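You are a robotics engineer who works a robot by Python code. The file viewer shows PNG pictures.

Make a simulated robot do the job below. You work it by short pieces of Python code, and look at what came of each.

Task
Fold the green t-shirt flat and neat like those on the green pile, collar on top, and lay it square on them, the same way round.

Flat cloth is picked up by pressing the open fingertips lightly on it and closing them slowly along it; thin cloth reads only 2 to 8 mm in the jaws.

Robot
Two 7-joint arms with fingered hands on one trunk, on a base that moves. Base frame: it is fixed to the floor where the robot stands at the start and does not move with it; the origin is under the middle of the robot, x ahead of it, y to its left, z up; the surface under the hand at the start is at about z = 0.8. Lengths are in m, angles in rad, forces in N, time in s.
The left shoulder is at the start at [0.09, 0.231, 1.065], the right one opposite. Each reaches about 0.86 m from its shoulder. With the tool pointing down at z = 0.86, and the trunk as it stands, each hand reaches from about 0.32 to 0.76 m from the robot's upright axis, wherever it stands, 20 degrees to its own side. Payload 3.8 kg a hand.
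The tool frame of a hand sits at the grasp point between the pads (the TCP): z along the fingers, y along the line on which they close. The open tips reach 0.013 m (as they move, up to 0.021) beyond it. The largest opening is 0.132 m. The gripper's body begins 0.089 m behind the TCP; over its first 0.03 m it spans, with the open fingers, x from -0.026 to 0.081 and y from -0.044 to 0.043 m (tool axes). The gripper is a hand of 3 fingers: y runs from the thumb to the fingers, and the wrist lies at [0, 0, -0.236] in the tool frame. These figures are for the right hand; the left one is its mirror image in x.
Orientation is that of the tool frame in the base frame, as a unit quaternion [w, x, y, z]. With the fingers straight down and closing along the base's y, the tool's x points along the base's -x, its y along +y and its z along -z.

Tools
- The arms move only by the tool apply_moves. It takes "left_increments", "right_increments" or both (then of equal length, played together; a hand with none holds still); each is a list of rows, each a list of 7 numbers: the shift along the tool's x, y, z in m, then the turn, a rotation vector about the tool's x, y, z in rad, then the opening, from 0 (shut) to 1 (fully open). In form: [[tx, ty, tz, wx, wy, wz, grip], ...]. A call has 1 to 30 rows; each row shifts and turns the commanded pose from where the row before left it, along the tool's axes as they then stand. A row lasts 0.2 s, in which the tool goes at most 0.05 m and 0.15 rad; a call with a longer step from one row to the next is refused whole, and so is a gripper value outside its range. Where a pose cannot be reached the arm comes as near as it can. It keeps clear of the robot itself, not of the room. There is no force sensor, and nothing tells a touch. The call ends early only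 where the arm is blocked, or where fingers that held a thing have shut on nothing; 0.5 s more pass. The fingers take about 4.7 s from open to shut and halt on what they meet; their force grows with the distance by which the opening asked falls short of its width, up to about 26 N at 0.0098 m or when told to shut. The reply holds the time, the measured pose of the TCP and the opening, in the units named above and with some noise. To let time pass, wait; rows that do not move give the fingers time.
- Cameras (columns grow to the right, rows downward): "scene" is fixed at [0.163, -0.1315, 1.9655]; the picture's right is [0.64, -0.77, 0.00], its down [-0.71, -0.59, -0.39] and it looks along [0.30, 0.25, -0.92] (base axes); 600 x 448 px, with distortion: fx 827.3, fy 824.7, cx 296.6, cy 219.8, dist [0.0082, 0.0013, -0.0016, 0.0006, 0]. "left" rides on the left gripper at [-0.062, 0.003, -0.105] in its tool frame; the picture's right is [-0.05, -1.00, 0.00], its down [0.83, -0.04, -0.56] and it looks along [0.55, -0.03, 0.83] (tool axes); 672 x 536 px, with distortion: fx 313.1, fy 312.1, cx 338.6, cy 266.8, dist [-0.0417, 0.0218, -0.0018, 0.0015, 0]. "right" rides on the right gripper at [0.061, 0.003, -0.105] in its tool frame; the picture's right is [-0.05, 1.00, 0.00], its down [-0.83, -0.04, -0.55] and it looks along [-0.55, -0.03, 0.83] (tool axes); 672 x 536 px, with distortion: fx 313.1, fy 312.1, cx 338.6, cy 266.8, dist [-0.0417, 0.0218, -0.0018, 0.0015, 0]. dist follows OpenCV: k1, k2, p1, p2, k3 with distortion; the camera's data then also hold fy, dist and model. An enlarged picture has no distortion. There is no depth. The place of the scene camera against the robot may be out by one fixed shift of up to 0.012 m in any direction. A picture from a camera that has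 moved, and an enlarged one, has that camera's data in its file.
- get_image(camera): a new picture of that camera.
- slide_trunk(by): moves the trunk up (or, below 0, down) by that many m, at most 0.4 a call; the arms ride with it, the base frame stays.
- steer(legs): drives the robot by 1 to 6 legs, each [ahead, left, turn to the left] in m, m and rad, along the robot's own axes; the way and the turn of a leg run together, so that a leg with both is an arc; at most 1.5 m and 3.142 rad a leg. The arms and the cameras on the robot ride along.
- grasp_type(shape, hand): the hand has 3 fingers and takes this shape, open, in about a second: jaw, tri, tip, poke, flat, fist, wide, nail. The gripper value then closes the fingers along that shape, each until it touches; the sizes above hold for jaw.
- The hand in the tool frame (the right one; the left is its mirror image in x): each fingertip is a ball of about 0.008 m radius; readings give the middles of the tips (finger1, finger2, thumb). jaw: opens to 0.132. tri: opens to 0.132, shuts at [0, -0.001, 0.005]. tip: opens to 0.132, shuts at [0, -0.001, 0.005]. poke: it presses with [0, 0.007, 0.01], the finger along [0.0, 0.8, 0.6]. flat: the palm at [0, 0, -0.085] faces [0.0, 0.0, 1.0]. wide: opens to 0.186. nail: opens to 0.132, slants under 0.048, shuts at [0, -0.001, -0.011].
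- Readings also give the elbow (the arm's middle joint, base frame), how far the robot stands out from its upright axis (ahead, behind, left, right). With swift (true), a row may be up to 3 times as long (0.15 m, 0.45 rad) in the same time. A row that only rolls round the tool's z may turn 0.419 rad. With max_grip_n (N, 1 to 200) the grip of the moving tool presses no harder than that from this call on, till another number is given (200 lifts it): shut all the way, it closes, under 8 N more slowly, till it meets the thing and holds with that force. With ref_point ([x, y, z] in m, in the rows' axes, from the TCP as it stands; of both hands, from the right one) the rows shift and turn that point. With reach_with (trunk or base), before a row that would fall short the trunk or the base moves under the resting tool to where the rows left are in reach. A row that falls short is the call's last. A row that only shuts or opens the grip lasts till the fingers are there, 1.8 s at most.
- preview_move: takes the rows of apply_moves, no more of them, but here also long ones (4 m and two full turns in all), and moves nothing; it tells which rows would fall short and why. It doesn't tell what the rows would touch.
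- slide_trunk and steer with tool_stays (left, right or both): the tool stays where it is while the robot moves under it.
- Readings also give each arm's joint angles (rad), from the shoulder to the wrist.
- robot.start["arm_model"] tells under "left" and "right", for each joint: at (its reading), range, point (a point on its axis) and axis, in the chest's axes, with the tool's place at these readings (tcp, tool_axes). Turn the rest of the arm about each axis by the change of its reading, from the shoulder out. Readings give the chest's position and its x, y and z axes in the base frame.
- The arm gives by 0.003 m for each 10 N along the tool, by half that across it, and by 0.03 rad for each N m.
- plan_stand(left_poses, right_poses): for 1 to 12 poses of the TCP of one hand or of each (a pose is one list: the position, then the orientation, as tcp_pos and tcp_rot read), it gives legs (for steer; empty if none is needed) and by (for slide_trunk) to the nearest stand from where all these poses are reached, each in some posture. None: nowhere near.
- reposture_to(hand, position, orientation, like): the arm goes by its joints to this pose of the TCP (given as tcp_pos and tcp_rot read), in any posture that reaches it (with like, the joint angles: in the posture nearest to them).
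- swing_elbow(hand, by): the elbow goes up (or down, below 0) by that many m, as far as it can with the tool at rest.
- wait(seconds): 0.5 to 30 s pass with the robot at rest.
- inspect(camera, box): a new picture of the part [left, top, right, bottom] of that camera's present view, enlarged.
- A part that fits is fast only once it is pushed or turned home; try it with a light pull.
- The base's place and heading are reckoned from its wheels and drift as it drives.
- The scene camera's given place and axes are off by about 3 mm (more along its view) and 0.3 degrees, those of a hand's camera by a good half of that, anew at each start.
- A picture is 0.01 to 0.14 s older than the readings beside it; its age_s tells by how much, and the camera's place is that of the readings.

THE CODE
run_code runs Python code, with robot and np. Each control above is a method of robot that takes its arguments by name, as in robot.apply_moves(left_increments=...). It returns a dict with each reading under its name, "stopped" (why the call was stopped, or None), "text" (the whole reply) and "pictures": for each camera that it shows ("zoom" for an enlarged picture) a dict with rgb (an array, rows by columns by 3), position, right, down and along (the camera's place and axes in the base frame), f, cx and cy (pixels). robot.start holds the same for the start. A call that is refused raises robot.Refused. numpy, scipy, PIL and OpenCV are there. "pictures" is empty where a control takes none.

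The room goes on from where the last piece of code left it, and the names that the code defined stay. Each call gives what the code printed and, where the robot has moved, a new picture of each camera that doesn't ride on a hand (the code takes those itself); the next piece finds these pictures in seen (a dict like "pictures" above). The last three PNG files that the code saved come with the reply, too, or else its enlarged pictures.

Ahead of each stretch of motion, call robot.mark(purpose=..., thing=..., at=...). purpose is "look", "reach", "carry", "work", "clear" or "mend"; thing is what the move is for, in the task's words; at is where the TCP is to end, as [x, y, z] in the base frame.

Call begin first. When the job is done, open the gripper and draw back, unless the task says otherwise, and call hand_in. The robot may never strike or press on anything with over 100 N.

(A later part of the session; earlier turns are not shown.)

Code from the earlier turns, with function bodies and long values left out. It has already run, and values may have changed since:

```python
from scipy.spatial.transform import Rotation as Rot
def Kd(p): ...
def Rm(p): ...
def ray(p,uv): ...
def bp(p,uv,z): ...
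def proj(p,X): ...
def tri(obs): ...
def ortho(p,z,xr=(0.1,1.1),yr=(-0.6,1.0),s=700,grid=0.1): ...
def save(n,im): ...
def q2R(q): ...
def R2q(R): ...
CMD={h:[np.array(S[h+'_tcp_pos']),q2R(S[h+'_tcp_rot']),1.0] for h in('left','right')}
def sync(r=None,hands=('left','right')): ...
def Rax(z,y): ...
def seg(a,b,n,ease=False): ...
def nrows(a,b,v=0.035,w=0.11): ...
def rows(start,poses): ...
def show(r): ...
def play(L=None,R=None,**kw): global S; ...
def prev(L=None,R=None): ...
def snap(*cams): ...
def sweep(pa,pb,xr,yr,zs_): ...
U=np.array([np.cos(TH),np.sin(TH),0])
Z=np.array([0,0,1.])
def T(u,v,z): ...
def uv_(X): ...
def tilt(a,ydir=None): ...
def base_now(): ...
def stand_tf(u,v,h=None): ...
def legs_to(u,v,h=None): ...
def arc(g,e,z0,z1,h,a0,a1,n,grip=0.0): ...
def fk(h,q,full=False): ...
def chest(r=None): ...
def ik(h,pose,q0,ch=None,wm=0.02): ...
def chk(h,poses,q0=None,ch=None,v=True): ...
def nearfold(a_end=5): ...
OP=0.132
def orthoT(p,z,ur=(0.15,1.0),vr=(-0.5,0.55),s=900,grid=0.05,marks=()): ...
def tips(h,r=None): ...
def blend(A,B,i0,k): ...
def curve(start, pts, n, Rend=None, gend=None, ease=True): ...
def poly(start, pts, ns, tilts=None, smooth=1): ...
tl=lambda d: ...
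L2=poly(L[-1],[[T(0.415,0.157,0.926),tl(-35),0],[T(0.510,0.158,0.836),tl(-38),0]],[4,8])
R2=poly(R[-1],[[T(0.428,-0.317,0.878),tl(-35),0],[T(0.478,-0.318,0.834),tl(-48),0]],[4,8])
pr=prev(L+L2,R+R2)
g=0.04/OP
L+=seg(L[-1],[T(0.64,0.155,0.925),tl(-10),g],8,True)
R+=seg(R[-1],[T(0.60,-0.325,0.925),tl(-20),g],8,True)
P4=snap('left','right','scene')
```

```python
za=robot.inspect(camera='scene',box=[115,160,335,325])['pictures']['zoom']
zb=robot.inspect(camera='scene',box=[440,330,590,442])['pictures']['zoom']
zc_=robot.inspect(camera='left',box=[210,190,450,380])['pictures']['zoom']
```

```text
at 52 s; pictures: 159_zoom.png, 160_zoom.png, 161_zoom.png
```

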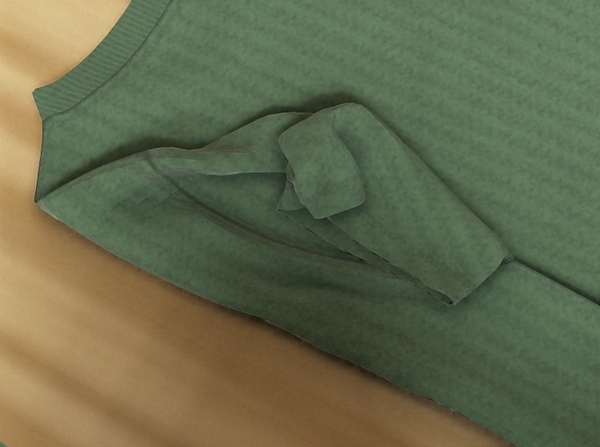

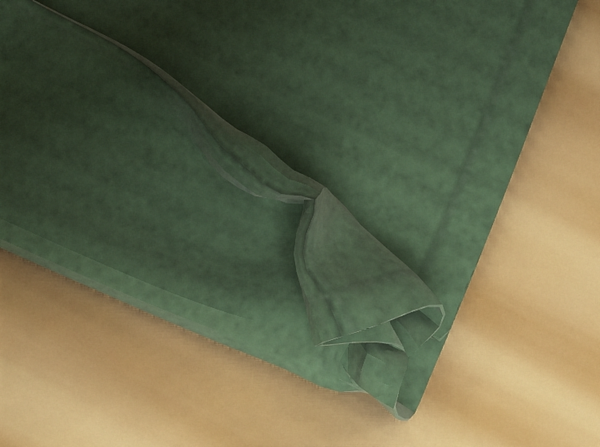

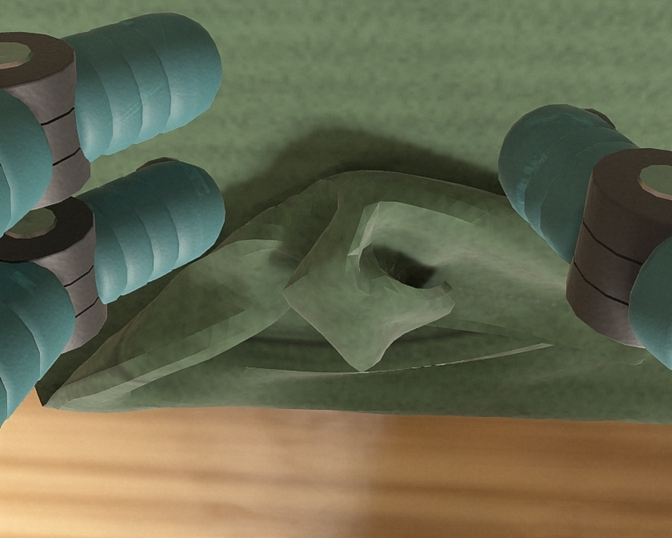

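```python
for nm,o in {'sleeve tip':[(za,(318,217)),(zc_,(362,372))],'sleeve L':[(za,(280,140)),(zc_,(285,291))],'sleeve R':[(za,(364,199)),(zc_,(452,305))],'shoulder crease':[(za,(37,203)),(zc_,(46,405))],
  'col far':[(P4['scene'],(177,114)),(P4['left'],(96,142))],
  'hem kink':[(zb,(318,190)),(P4['right'],(355,57))],'hem tube':[(zb,(443,308)),(P4['right'],(268,25))]}.items():
    X,e=tri(o);print(nm,uv_(X),e)
for nm,(p,uv,z) in {'slbot':(za,(453,303),.815),'pit':(za,(512,258),.81),'tip':(za,(318,217),.825),'hemtip':(zb,(322,345),.82),'hemfold':(zb,(405,418),.805),'colfarL':(P4['left'],(96,142),.803),'colfarS':(P4['scene'],(177,114),.803),'hemfarR':(P4['right'],(315,457),.803)}.items(): print(nm,uv_(bp(p,uv,z)))
zd=robot.inspect(camera='right',box=[230,0,470,130])['pictures']['zoom']
```

```text
sleeve tip [0.4762 0.1428 0.8393] [array([-6.7, -2.6]), array([10.9, -2.5])]
sleeve L [0.5074 0.1774 0.8346] [array([7.3, 3.2]), array([-13.4,   3.3])]
sleeve R [0.5012 0.1213 0.8316] [array([5.6, 1.3]), array([-9.3,  2.6])]
shoulder crease [0.4133 0.278  0.819 ] [array([8.4, 6.8]), array([-15.5,   3.5])]
col far [0.6274 0.3293 0.809 ] [array([2.1, 3.1]), array([-11. ,  -1.6])]
hem kink [ 0.4973 -0.3109  0.8282] [array([2. , 1.6]), array([1.4, 0.3])]
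hem tube [ 0.4789 -0.3626  0.8343] [array([0.7, 0.2]), array([0.4, 0. ])]
slbot [0.4766 0.0553 0.815 ]
pit [0.5167 0.0407 0.81  ]
tip [0.481  0.1427 0.825 ]
hemtip [ 0.4513 -0.3334  0.82  ]
hemfold [ 0.4464 -0.3705  0.805 ]
colfarL [0.6241 0.3269 0.803 ]
colfarS [0.6332 0.338  0.803 ]
hemfarR [ 0.8213 -0.3627  0.803 ]
at 52 s; pictures: 162_zoom.png
```

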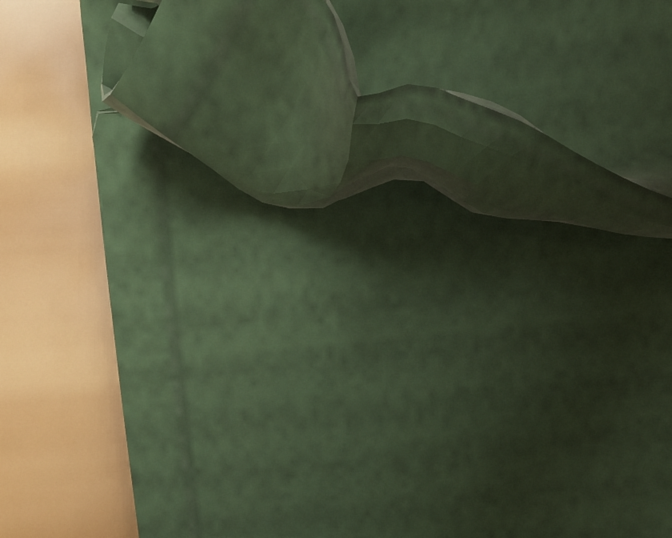

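```python
robot.mark(purpose='work',thing='green t-shirt, smooth the near sleeve and hem corner',at=T(0.64,0.15,0.826).tolist())
g=0.04/OP
L=curve(CMD['left'],[T(0.50,0.145,0.925),T(0.435,0.14,0.90),T(0.442,0.14,0.836)],10,tl(-12))
R=curve(CMD['right'],[T(0.50,-0.326,0.925),T(0.43,-0.327,0.90),T(0.436,-0.327,0.838)],10,tl(-12))
L+=poly(L[-1],[[T(0.47,0.14,0.828),tl(-12),g],[T(0.54,0.143,0.827),tl(-12),g]],[2,5])
R+=poly(R[-1],[[T(0.465,-0.327,0.832),tl(-12),g],[T(0.505,-0.327,0.828),tl(-12),g]],[3,4])
pr=prev(L,R)
if 'every row' in pr['text']:
    r=play(L,R)
    P4=snap('left','right','scene')
    save('a.png',np.hstack([P4['left']['rgb'],P4['right']['rgb']]))
    save('b.png',orthoT(P4['scene'],0.806))
```

```text
every row is in reach
left fingertips at the last pose, as now bent (base frame): [[0.509, 0.27, 0.82], [0.486, 0.265, 0.825], [0.508, 0.212, 0.823]]
right fingertips at the last pose, as now bent (base frame): [[0.539, -0.203, 0.826], [0.562, -0.198, 0.821], [0.561, -0.257, 0.825]]
t 55.5 stopped None
left [0.5032, 0.2398, 0.8268] err [-0.0009 -0.001  -0.0002] [ 0.003  0.004 -0.004] open 0.0394 q [1.922, 1.079, -1.998, 1.904, -1.272, 1.04, -0.553] elb [0.3881, 0.4289, 1.2322]
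right [0.5566, -0.2281, 0.8284] err [-0.0003 -0.0005  0.0004] [0.001 0.008 0.004] open 0.0398 q [1.412, 1.332, -1.403, 2.044, 1.628, -1.354, -0.565] elb [0.4879, -0.474, 1.1591]
at 55 s; pictures: scene, a.png, b.png
```

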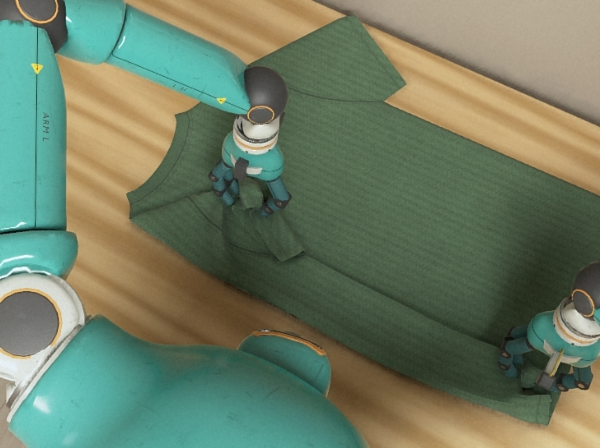

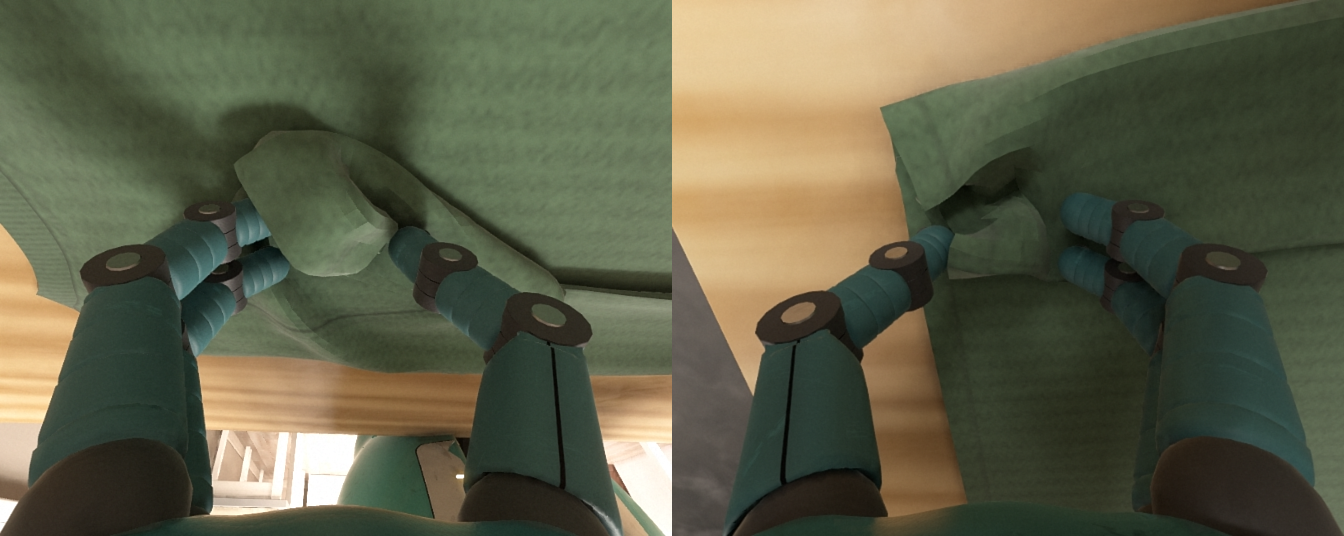

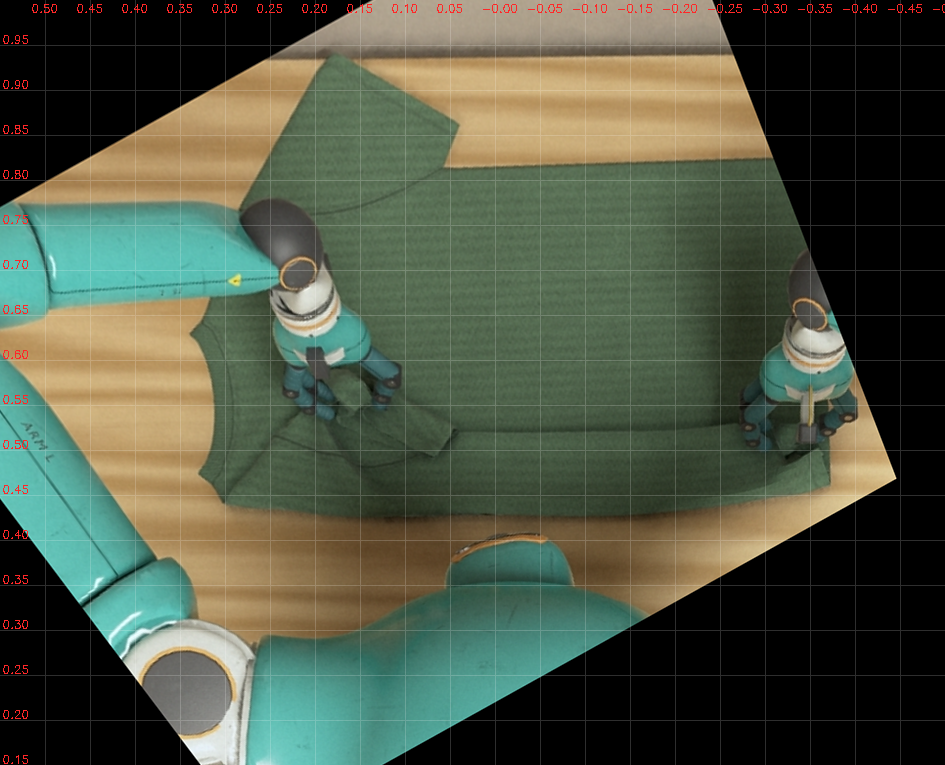

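```python
za=robot.inspect(camera='scene',box=[115,140,335,305])['pictures']['zoom']
zc_=robot.inspect(camera='left',box=[170,100,520,380])['pictures']['zoom']
zd=robot.inspect(camera='right',box=[180,70,480,310])['pictures']['zoom']
```

```text
at 55 s; pictures: 169_zoom.png, 170_zoom.png, 171_zoom.png
```

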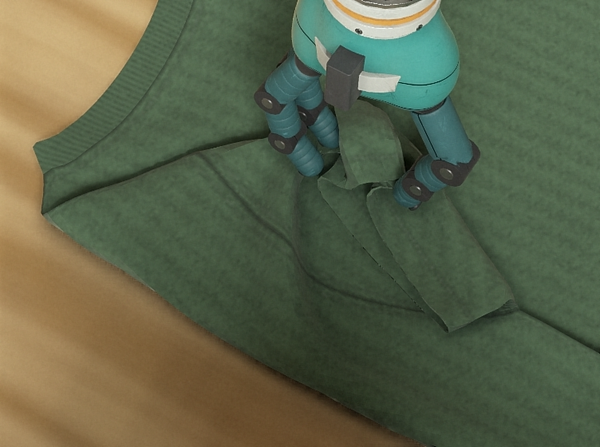

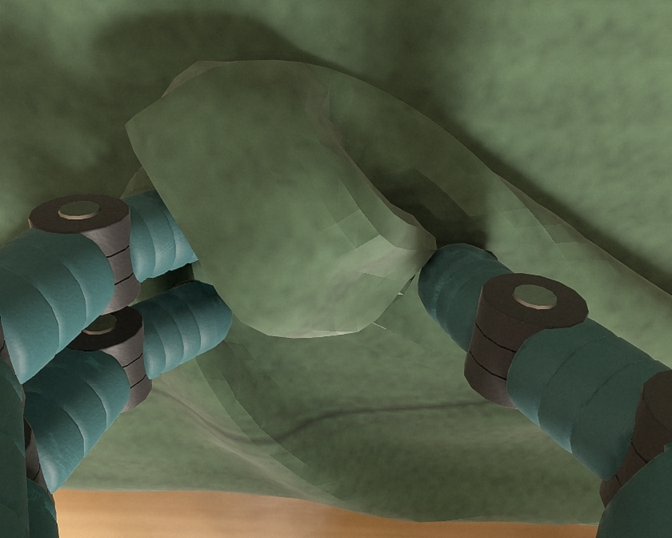

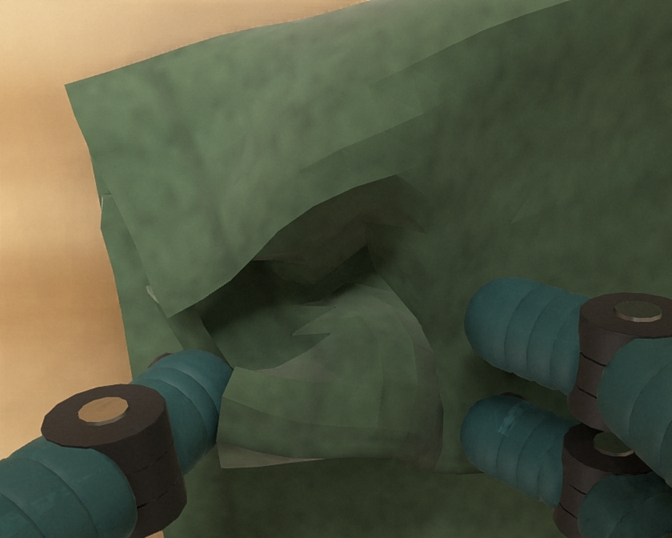

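```python
L=poly(CMD['left'],[[T(0.56,0.141,0.842),tl(-10),g],[T(0.63,0.141,0.838),tl(-5),g],[T(0.67,0.145,0.84),tl(0),g],[T(0.72,0.15,0.91),tl(8),g]],[2,4,2,4])
R=poly(CMD['right'],[[T(0.52,-0.327,0.829),tl(-12),g],[T(0.555,-0.328,0.83),tl(-10),g],[T(0.585,-0.328,0.84),tl(-8),g],[T(0.65,-0.328,0.91),tl(-5),g]],[2,4,2,4])
r=play(L,R)
P4=snap('left','right','scene')
save('a.png',np.hstack([P4['left']['rgb'],P4['right']['rgb']]))
save('b.png',orthoT(P4['scene'],0.806))
```

```text
t 58.4 stopped None
left [0.6794, 0.2809, 0.9107] err [-0.0002 -0.0002  0.0007] [-0.002  0.003 -0.004] open 0.0394 q [2.021, 1.009, -1.922, 1.51, -1.306, 1.054, -0.747] elb [0.403, 0.4042, 1.2571]
right [0.6987, -0.2024, 0.9102] err [-0.0009 -0.0008  0.0002] [-0.005  0.005  0.002] open 0.0398 q [1.599, 1.176, -1.314, 1.593, 1.7, -1.513, -0.808] elb [0.5248, -0.4231, 1.18]
at 58 s; pictures: scene, a.png, b.png
```

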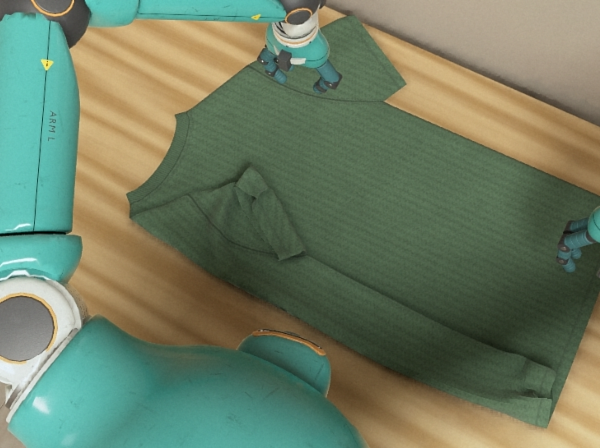

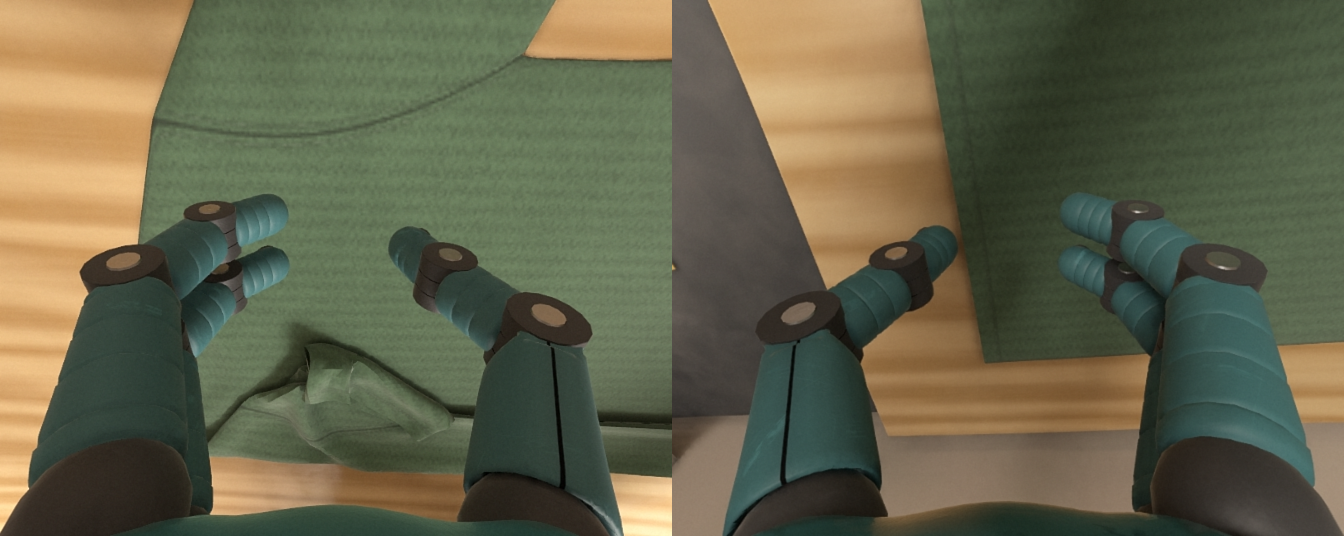

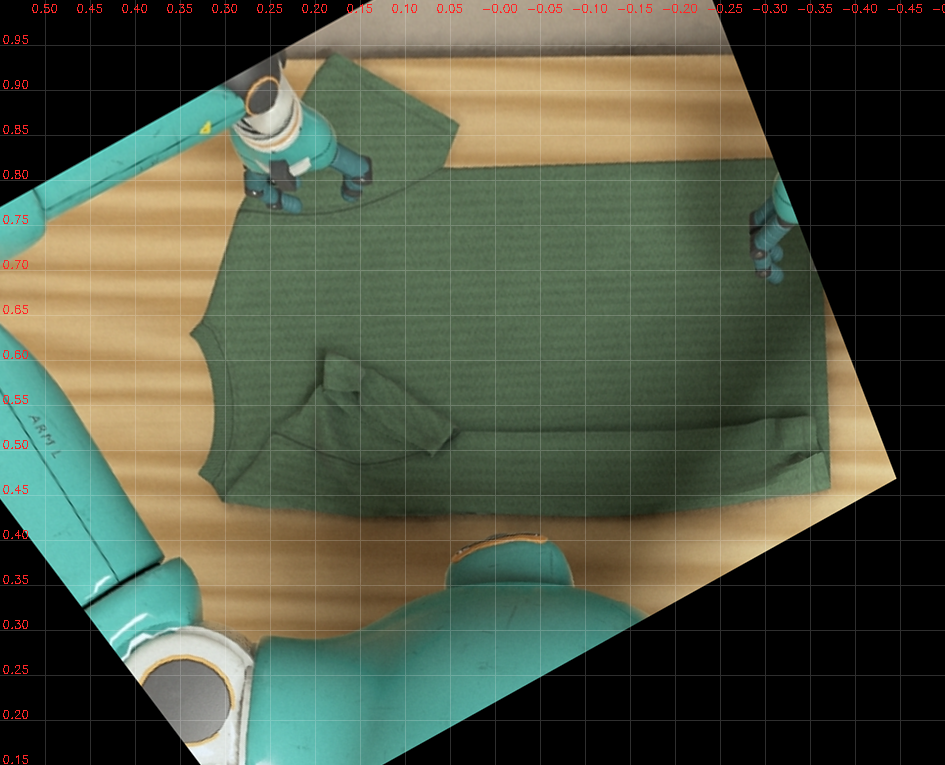

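```python
za=robot.inspect(camera='scene',box=[115,140,335,305])['pictures']['zoom']
zb=robot.inspect(camera='scene',box=[440,325,590,437])['pictures']['zoom']
zc_=robot.inspect(camera='left',box=[210,290,480,500])['pictures']['zoom']
for nm,(p,uv,z) in {'pitL':(P4['left'],(526,55),.803),'shL':(P4['left'],(153,119),.803),'pitS':(P4['scene'],(384,101),.803),'shS':(P4['scene'],(247,66),.803),'tipS':(P4['scene'],(353,14),.803),'botS':(P4['scene'],(406,85),.803),'hemfarR':(P4['right'],(313,362),.803),'sideR':(P4['right'],(660,343),.803),'hemR':(P4['right'],(250,5),.803)}.items(): print(nm,uv_(bp(p,uv,z)))
```

```text
pitL [0.8061 0.0419 0.803 ]
shL [0.7594 0.2708 0.803 ]
pitS [0.817  0.0574 0.803 ]
shS [0.7668 0.2856 0.803 ]
tipS [0.9446 0.1808 0.803 ]
botS [0.8616 0.0396 0.803 ]
hemfarR [ 0.8176 -0.3626  0.803 ]
sideR [ 0.8135 -0.0391  0.803 ]
hemR [ 0.549  -0.3721  0.803 ]
at 58 s; pictures: 177_zoom.png, 178_zoom.png, 179_zoom.png
```

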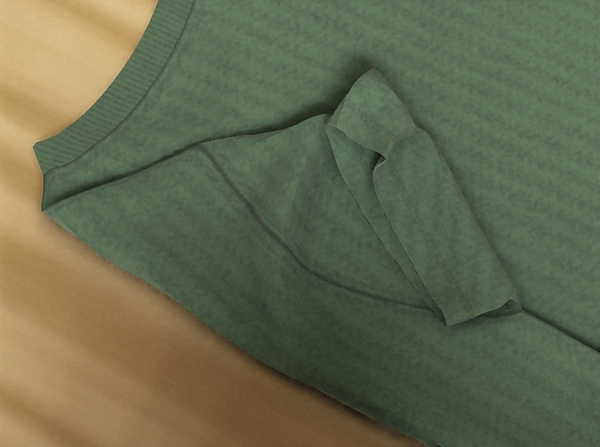

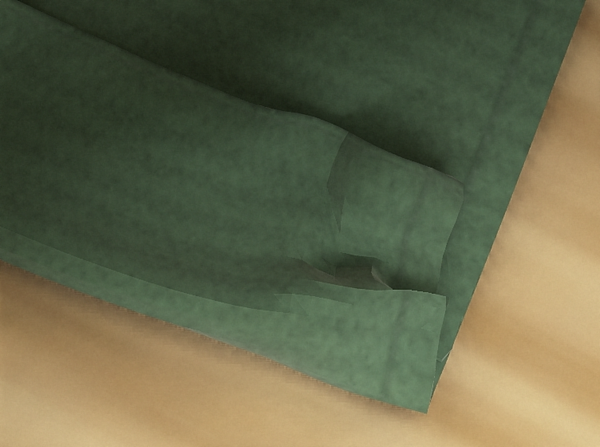

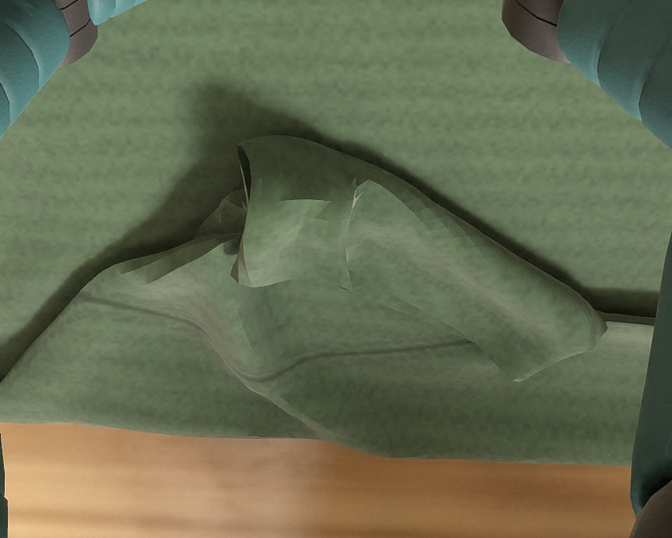

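```python
ZC=0.8116   # height of a fingertip's middle when it touches the two-layer cloth
def leanpose(u,v,zc,a,w,psi=None):
    d=w+0.016
    if psi is None: psi=min(np.arctan(0.014/d),np.radians(30))
    R_=tl(a)*Rot.from_rotvec([0,0,psi])
    return [T(u,v,zc)-R_.apply([0.006,0,0.0043]),R_,w/OP]
def Pp(a): return Rax(U*np.sin(np.radians(a))-Z*np.cos(np.radians(a)),-U)
gL=(0.892,0.143);gR=(0.7885,-0.338)
hl=leanpose(*gL,ZC+0.035,35,0.045);hr=[T(gR[0]-0.005,gR[1],0.85),Pp(0),0.034/OP]
n=14
L=curve(CMD['left'],[hl[0]+np.array([-0.02,0,0.05]),hl[0]],n,hl[1],hl[2]);R=curve(CMD['right'],[hr[0]+np.array([-0.02,0,0.05]),hr[0]],n,hr[1],hr[2])
print(np.abs(np.array(rows(CMD['right'],R))).max(0))
pr=prev(L+[leanpose(*gL,ZC-0.004,35,0.045)],R+[[T(*gR,0.8145),Pp(0),0.034/OP]])
```

```text
[0.01151696 0.01041636 0.00753717 0.0062603  0.0062603  0.14338436
 0.30112202]
every row is in reach
left fingertips at the last pose, as now bent (base frame): [[0.865, 0.333, 0.821], [0.845, 0.335, 0.808], [0.854, 0.277, 0.808]]
right fingertips at the last pose, as now bent (base frame): [[0.812, -0.203, 0.81], [0.807, -0.18, 0.81], [0.865, -0.181, 0.811]]
at 58 s; pictures: scene
```

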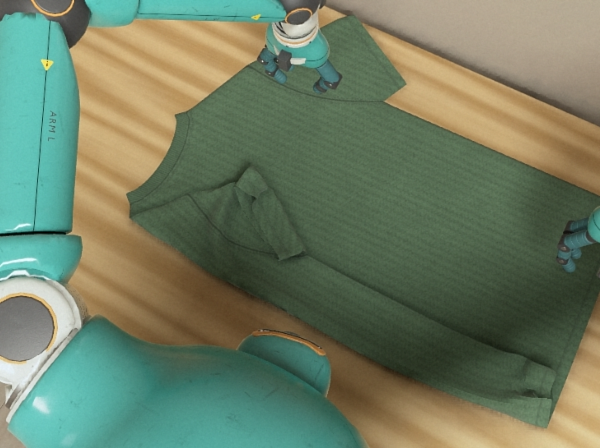

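```python
robot.mark(purpose='reach',thing='green t-shirt, far sleeve and far hem corner',at=T(*gL,0.815).tolist())
r=play(L,R)
P5=snap('left','right','scene')
save('a.png',np.hstack([P5['left']['rgb'],P5['right']['rgb']]))
print(tips('left'),tips('right'))
save('b.png',np.hstack([orthoT(P5['left'],0.803,(0.75,1.0),(0.0,0.3),1600,marks=[t[:2] for t in tips('left')]),orthoT(P5['right'],0.803,(0.65,0.9),(-0.45,-0.15),1600,marks=[t[:2] for t in tips('right')])]))
```

```text
t 61.6 stopped None
left [0.8521, 0.3048, 0.8544] err [-0.0004 -0.0004  0.0009] [-0.001 -0.002  0.001] open 0.0442 q [1.817, 0.709, -1.95, 0.99, -1.628, 0.607, -0.908] elb [0.455, 0.3439, 1.174]
right [0.8323, -0.188, 0.8505] err [-0.0003 -0.0013  0.0005] [ 0.002 -0.001  0.003] open 0.0338 q [1.581, 0.789, -1.29, 0.819, 1.573, -1.429, -2.78] elb [0.565, -0.3159, 1.1279]
[array([0.9117, 0.168 , 0.8615]), array([0.8923, 0.1732, 0.8476]), array([0.8912, 0.111 , 0.8475])] [array([ 0.7581, -0.3508,  0.8453]), array([ 0.7571, -0.3279,  0.8458]), array([ 0.8088, -0.3395,  0.8462])]
at 62 s; pictures: scene, a.png, b.png
```

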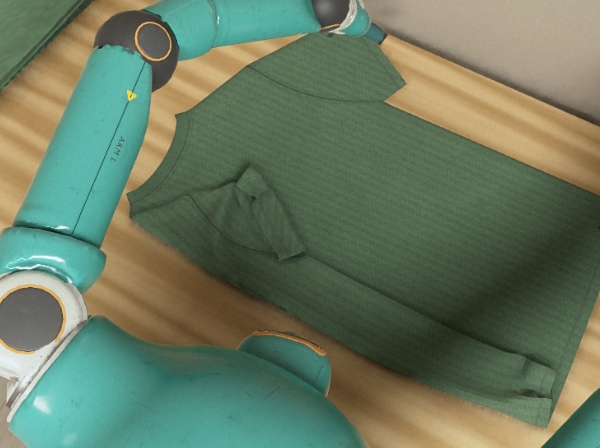

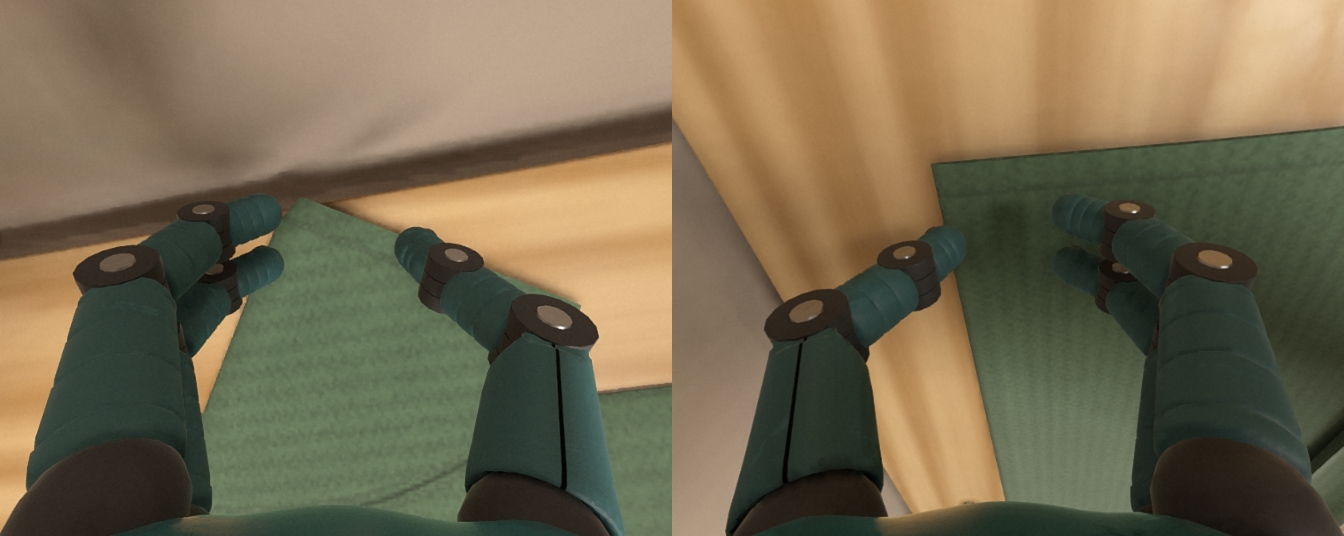

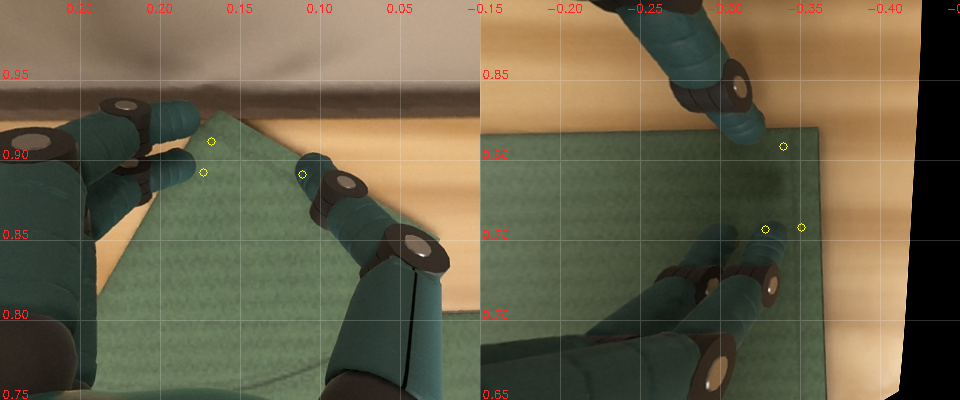

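```python
gL=(0.892,0.146);gR=(0.7895,-0.337)
L=seg(CMD['left'],leanpose(*gL,ZC-0.003,35,0.045),5,True);R=seg(CMD['right'],[T(*gR,0.8145),Pp(0),0.034/OP],5,True)
r=play(L,R);print(tips('left'),tips('right'));print(r['left_fingertips'],r['right_fingertips'])
P5=snap('left','right')
save('a.png',np.hstack([P5['left']['rgb'],P5['right']['rgb']]))
```

```text
t 63.1 stopped None
left [0.8516, 0.3078, 0.8181] err [-0.0003 -0.0004  0.0026] [ 0.    -0.005 -0.004] open 0.0442 q [1.744, 0.661, -1.948, 0.913, -1.642, 0.557, -0.913] elb [0.4581, 0.3368, 1.147]
right [0.8374, -0.1858, 0.817] err [-0.0009 -0.0012  0.0025] [ 0.    -0.003  0.004] open 0.034 q [1.546, 0.705, -1.286, 0.682, 1.555, -1.384, -2.845] elb [0.565, -0.2951, 1.1081]
[array([0.9116, 0.1711, 0.8252]), array([0.8923, 0.1762, 0.8112]), array([0.8914, 0.114 , 0.8113])] [array([ 0.7635, -0.3495,  0.8119]), array([ 0.7632, -0.3253,  0.8123]), array([ 0.8142, -0.3383,  0.8127])]
[[-0.0122, 0.0302, 0.0044], [0.0122, 0.0299, 0.0047], [-0.0008, -0.0309, 0.0041]] [[0.0116, 0.0248, 0.0051], [-0.0126, 0.0252, 0.0047], [0.0002, -0.0259, 0.0043]]
at 63 s; pictures: scene, a.png
```

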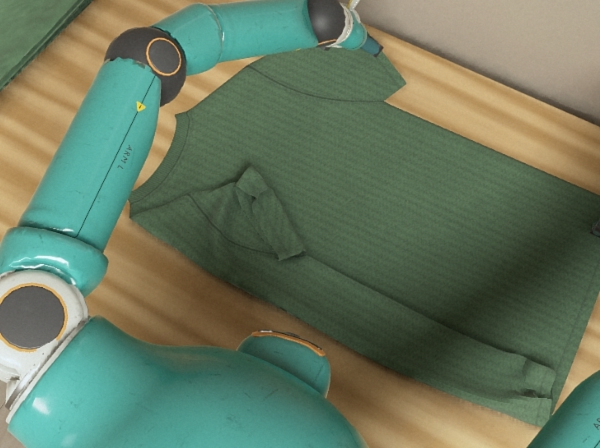

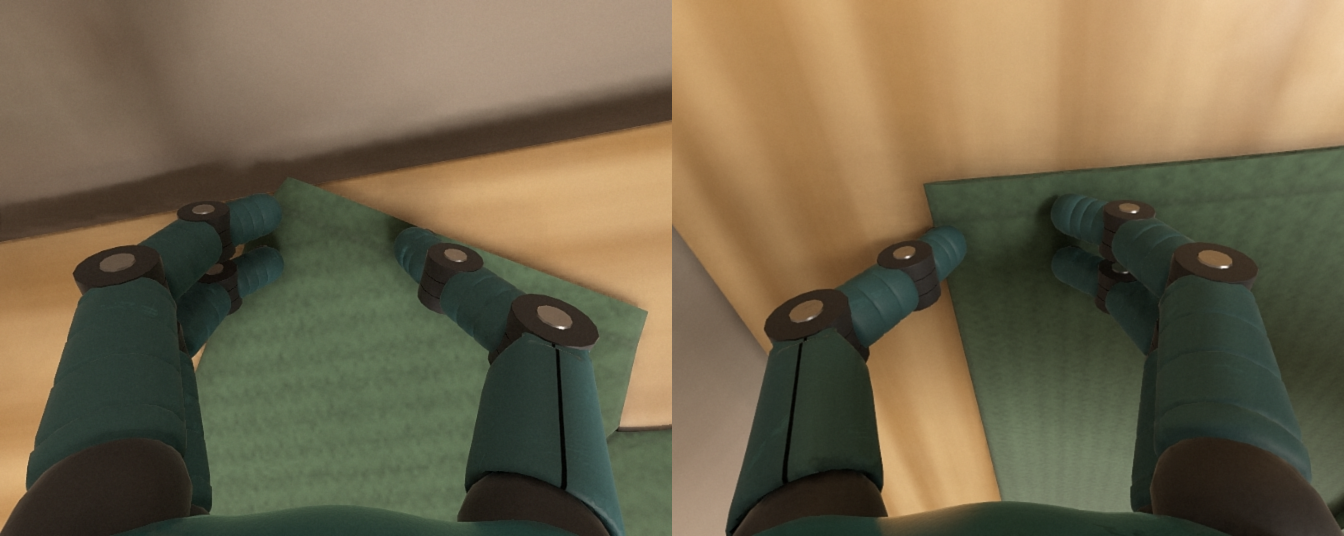

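```python
n=12
L=[leanpose(gL[0]-0.010*i/n,gL[1]+0.003*i/n,ZC-0.003,35,0.045*(1-i/n)) for i in range(1,n+1)]
R=seg(CMD['right'],[T(gR[0]-0.019,gR[1],0.8145),Pp(0),0],n)
L+=[L[-1]]*2;R+=[R[-1]]*2
r=play(L,R);print(r['left_fingertips'],r['right_fingertips'])
robot.mark(purpose='work',thing='green t-shirt, fold the far side over',at=T(0.55,0.15,0.838).tolist())
L=seg(CMD['left'],[T(0.82,0.15,0.878),CMD['left'][1],0],5,True);R=seg(CMD['right'],[T(0.748,-0.337,0.838),Pp(3),0],5,True)
r=play(L,R)
P5=snap('left','right')
save('a.png',np.hstack([P5['left']['rgb'],P5['right']['rgb']]))
```

```text
t 66.5 stopped None
left [0.8411, 0.3078, 0.8162] err [-0.0002  0.0002  0.0011] [-0.    -0.002 -0.004] open 0.0054 q [1.768, 0.696, -1.984, 0.998, -1.693, 0.543, -1.126] elb [0.455, 0.3449, 1.1561]
right [0.8188, -0.1893, 0.8155] err [-0.0009 -0.0012  0.001 ] [ 0.002 -0.001  0.005] open 0.0066 q [1.538, 0.808, -1.346, 0.894, 1.59, -1.351, -2.733] elb [0.561, -0.327, 1.116]
[[-0.0113, 0.0062, 0.003], [0.0119, 0.0076, 0.0028], [-0.0002, -0.0068, 0.0006]] [[0.0121, 0.0067, 0.0031], [-0.0116, 0.007, 0.0032], [0.0005, -0.006, 0.0008]]
t 68.1 stopped None
left [0.7773, 0.2992, 0.8791] err [-0.0006 -0.0004  0.0011] [ 0.    -0.004 -0.   ] open 0.0036 q [1.969, 0.923, -2.068, 1.489, -1.939, 0.628, -0.771] elb [0.4199, 0.3901, 1.2351]
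right [0.7961, -0.1933, 0.8384] err [-0.0015 -0.001   0.0004] [-0.005 -0.003 -0.003] open 0.0065 q [1.529, 0.956, -1.335, 1.183, 1.555, -1.33, -2.588] elb [0.5499, -0.37, 1.1341]
at 68 s; pictures: scene, a.png
```

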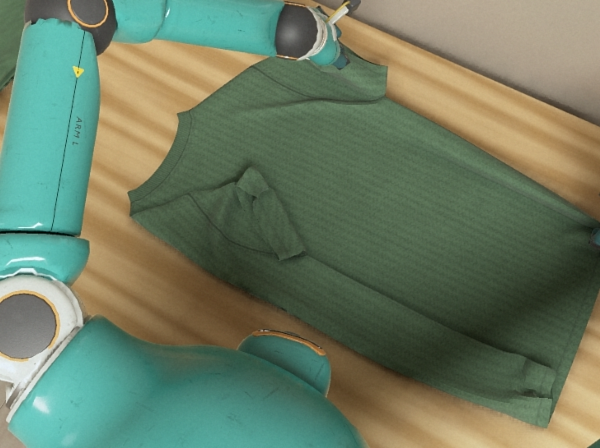

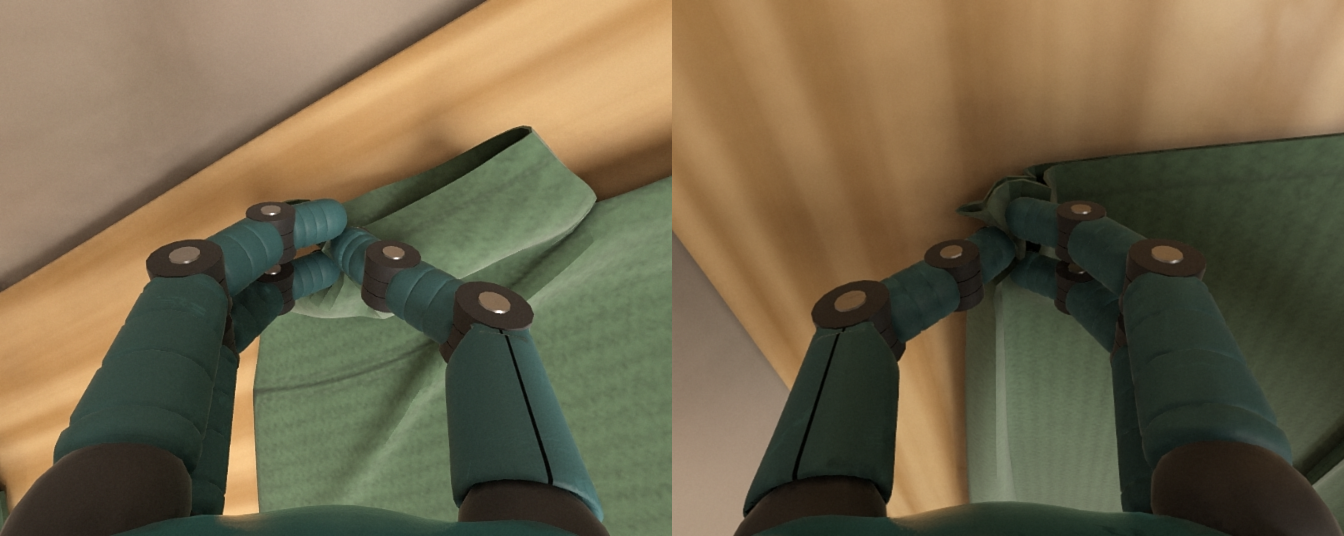

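```python
lr=lambda a,ps=25:tl(a)*Rot.from_rotvec([0,0,np.radians(ps)])
L=poly(CMD['left'],[[T(0.785,0.15,0.945),lr(35),0],[T(0.715,0.15,0.995),lr(35),0],[T(0.562,0.148,0.84),lr(27),0]],[4,4,11])
R=poly(CMD['right'],[[T(0.735,-0.337,0.862),Pp(8),0],[T(0.712,-0.338,0.879),Pp(14),0],[T(0.662,-0.34,0.828),Pp(28),0]],[4,4,11])
pr=prev(L,R)
if 'every row' in pr['text']:
    r=play(L,R)
    P5=snap('left','right','scene')
    save('a.png',np.hstack([P5['left']['rgb'],P5['right']['rgb']]))
    save('b.png',orthoT(P5['scene'],0.806))
```

```text
every row is in reach
left fingertips at the last pose, as now bent (base frame): [[0.538, 0.251, 0.843], [0.517, 0.26, 0.834], [0.524, 0.244, 0.838]]
right fingertips at the last pose, as now bent (base frame): [[0.71, -0.225, 0.823], [0.706, -0.201, 0.823], [0.718, -0.211, 0.831]]
t 76.4 stopped None
left [0.5244, 0.2489, 0.8408] err [-0.0003 -0.0009  0.0008] [ 0.001 -0.004  0.002] open 0.0036 q [1.941, 1.197, -2.119, 2.393, -2.454, 1.021, -0.065] elb [0.359, 0.4538, 1.239]
right [0.7121, -0.2121, 0.829] err [-0.0015 -0.0009  0.001 ] [-0.004 -0.001  0.   ] open 0.0061 q [1.323, 1.342, -1.367, 2.033, 0.897, -1.012, -1.894] elb [0.4798, -0.4831, 1.145]
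at 77 s; pictures: scene, a.png, b.png
```

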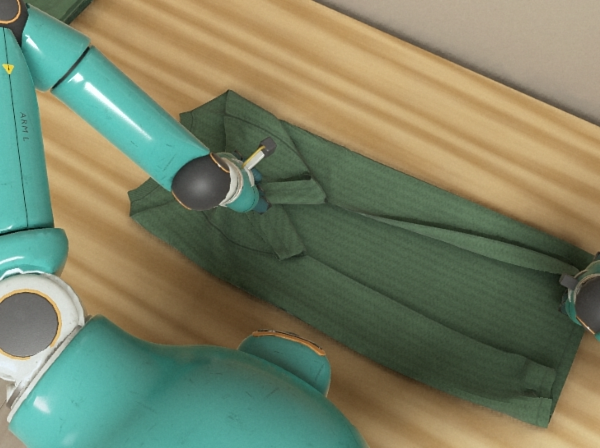

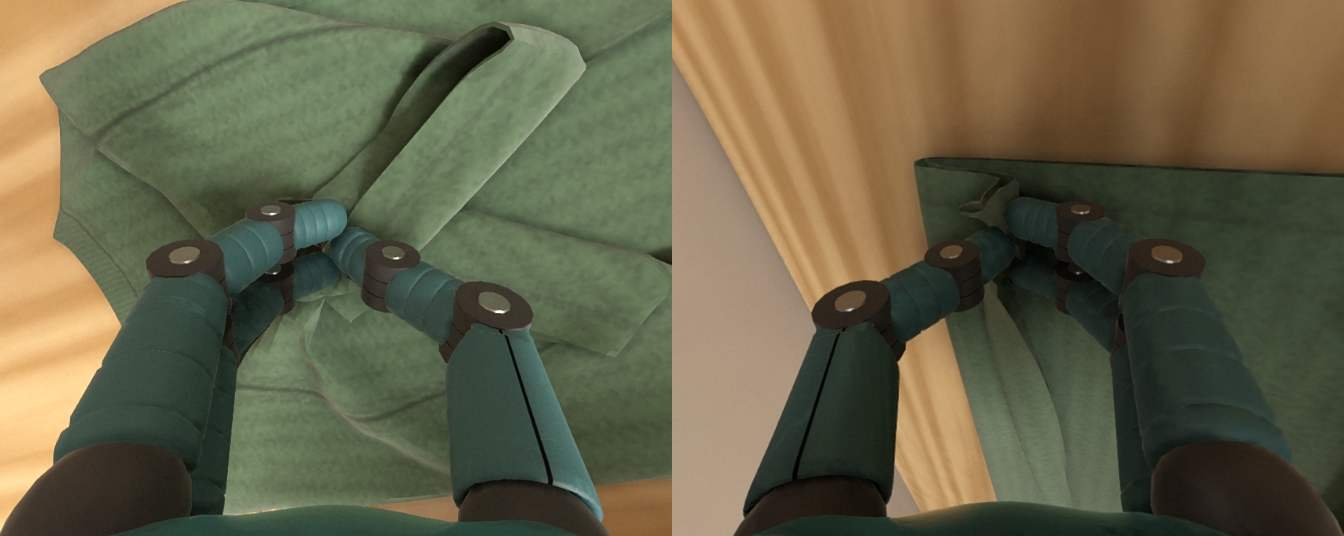

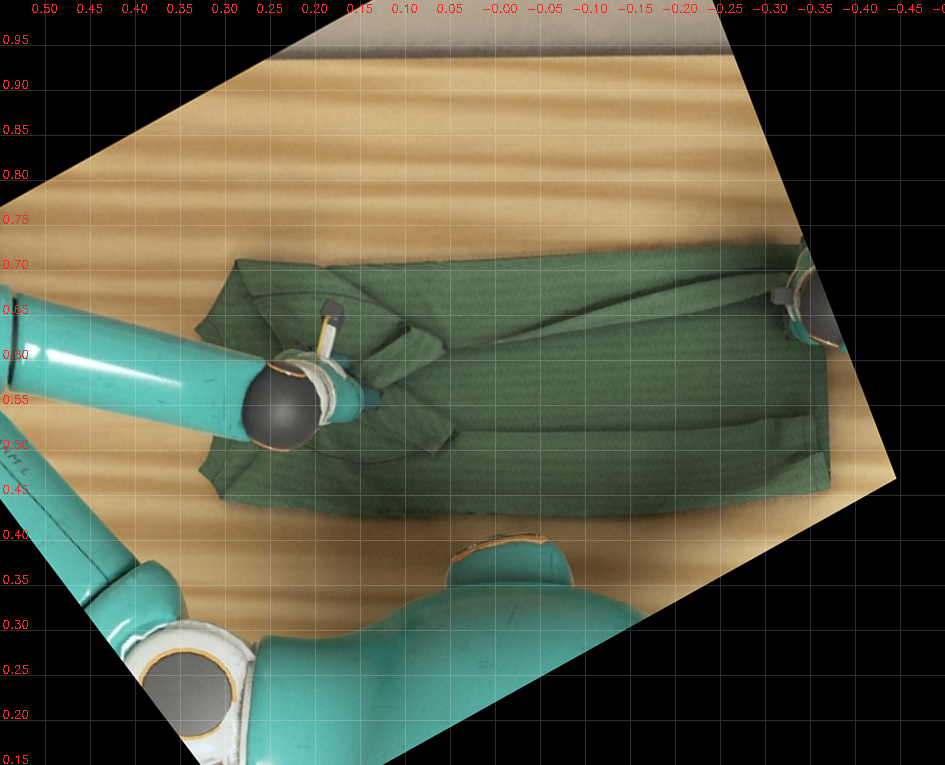

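```python
L=seg(CMD['left'],[T(0.532,0.143,0.84),lr(22),0],5,True);R=seg(CMD['right'],[T(0.612,-0.342,0.828),Pp(28),0],5,True)
r=play(L,R)
P5=snap('left','right','scene')
save('a.png',np.hstack([P5['left']['rgb'],P5['right']['rgb']]))
save('b.png',orthoT(P5['scene'],0.81))
```

```text
t 78.2 stopped None
left [0.4959, 0.239, 0.8405] err [-0.0003 -0.0003  0.0005] [ 0.001 -0.001  0.001] open 0.0034 q [1.981, 1.194, -2.135, 2.44, -2.351, 1.014, -0.079] elb [0.3601, 0.4511, 1.2461]
right [0.6637, -0.2235, 0.829] err [-0.0012 -0.0011  0.001 ] [-0.005  0.    -0.002] open 0.0061 q [1.267, 1.429, -1.363, 2.217, 0.81, -1.045, -1.785] elb [0.4591, -0.503, 1.152]
at 79 s; pictures: scene, a.png, b.png
```

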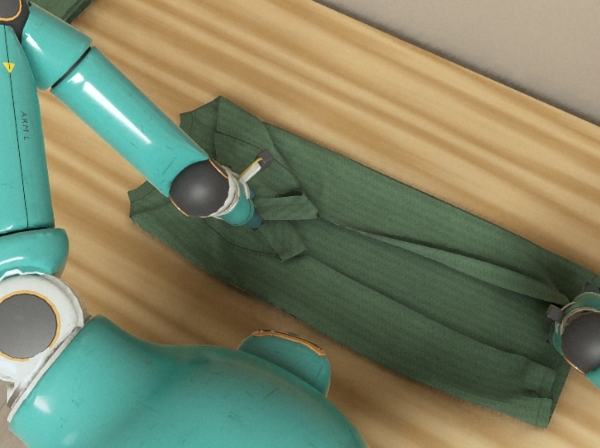

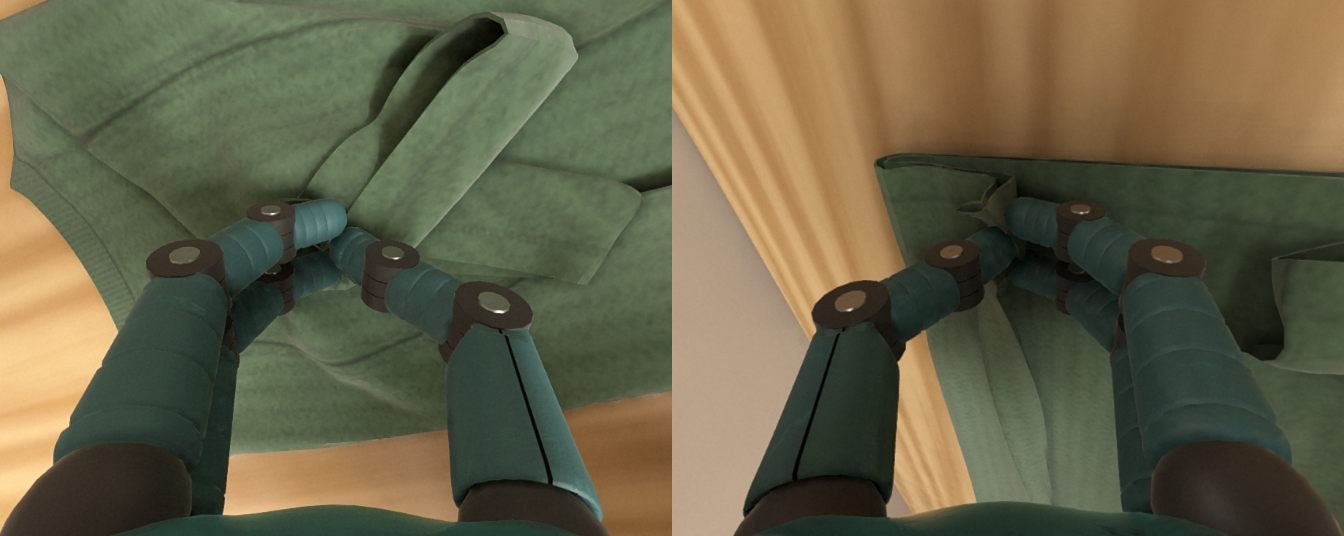

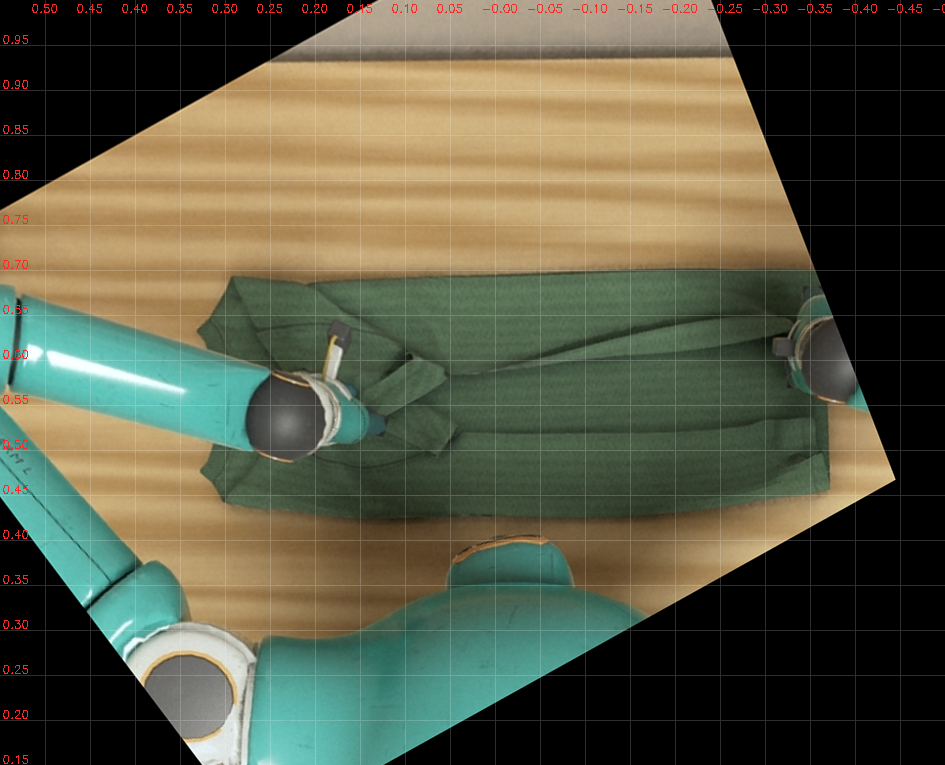

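```python
robot.mark(purpose='clear',thing='green t-shirt',at=T(0.53,0.143,0.85).tolist())
L=seg(CMD['left'],[T(0.535,0.143,0.852),lr(8,25),0.05/OP],10,True);R=seg(CMD['right'],[T(0.622,-0.342,0.838),Pp(-5),0.05/OP],10,True)
r=play(L,R)
P5=snap('left','right','scene')
save('a.png',np.hstack([P5['left']['rgb'],P5['right']['rgb']]))
save('b.png',orthoT(P5['scene'],0.81))
```

```text
t 81.3 stopped None
left [0.4989, 0.2392, 0.8529] err [-0.0002 -0.0006  0.0009] [ 0.001 -0.001  0.002] open 0.0493 q [2.11, 1.178, -2.159, 2.265, -1.805, 0.871, -0.483] elb [0.36, 0.439, 1.2761]
right [0.674, -0.2216, 0.8397] err [-0.0007 -0.001   0.0017] [0.002 0.    0.001] open 0.0491 q [1.47, 1.215, -1.354, 1.695, 1.606, -1.368, -2.344] elb [0.5131, -0.443, 1.1532]
at 82 s; pictures: scene, a.png, b.png
```

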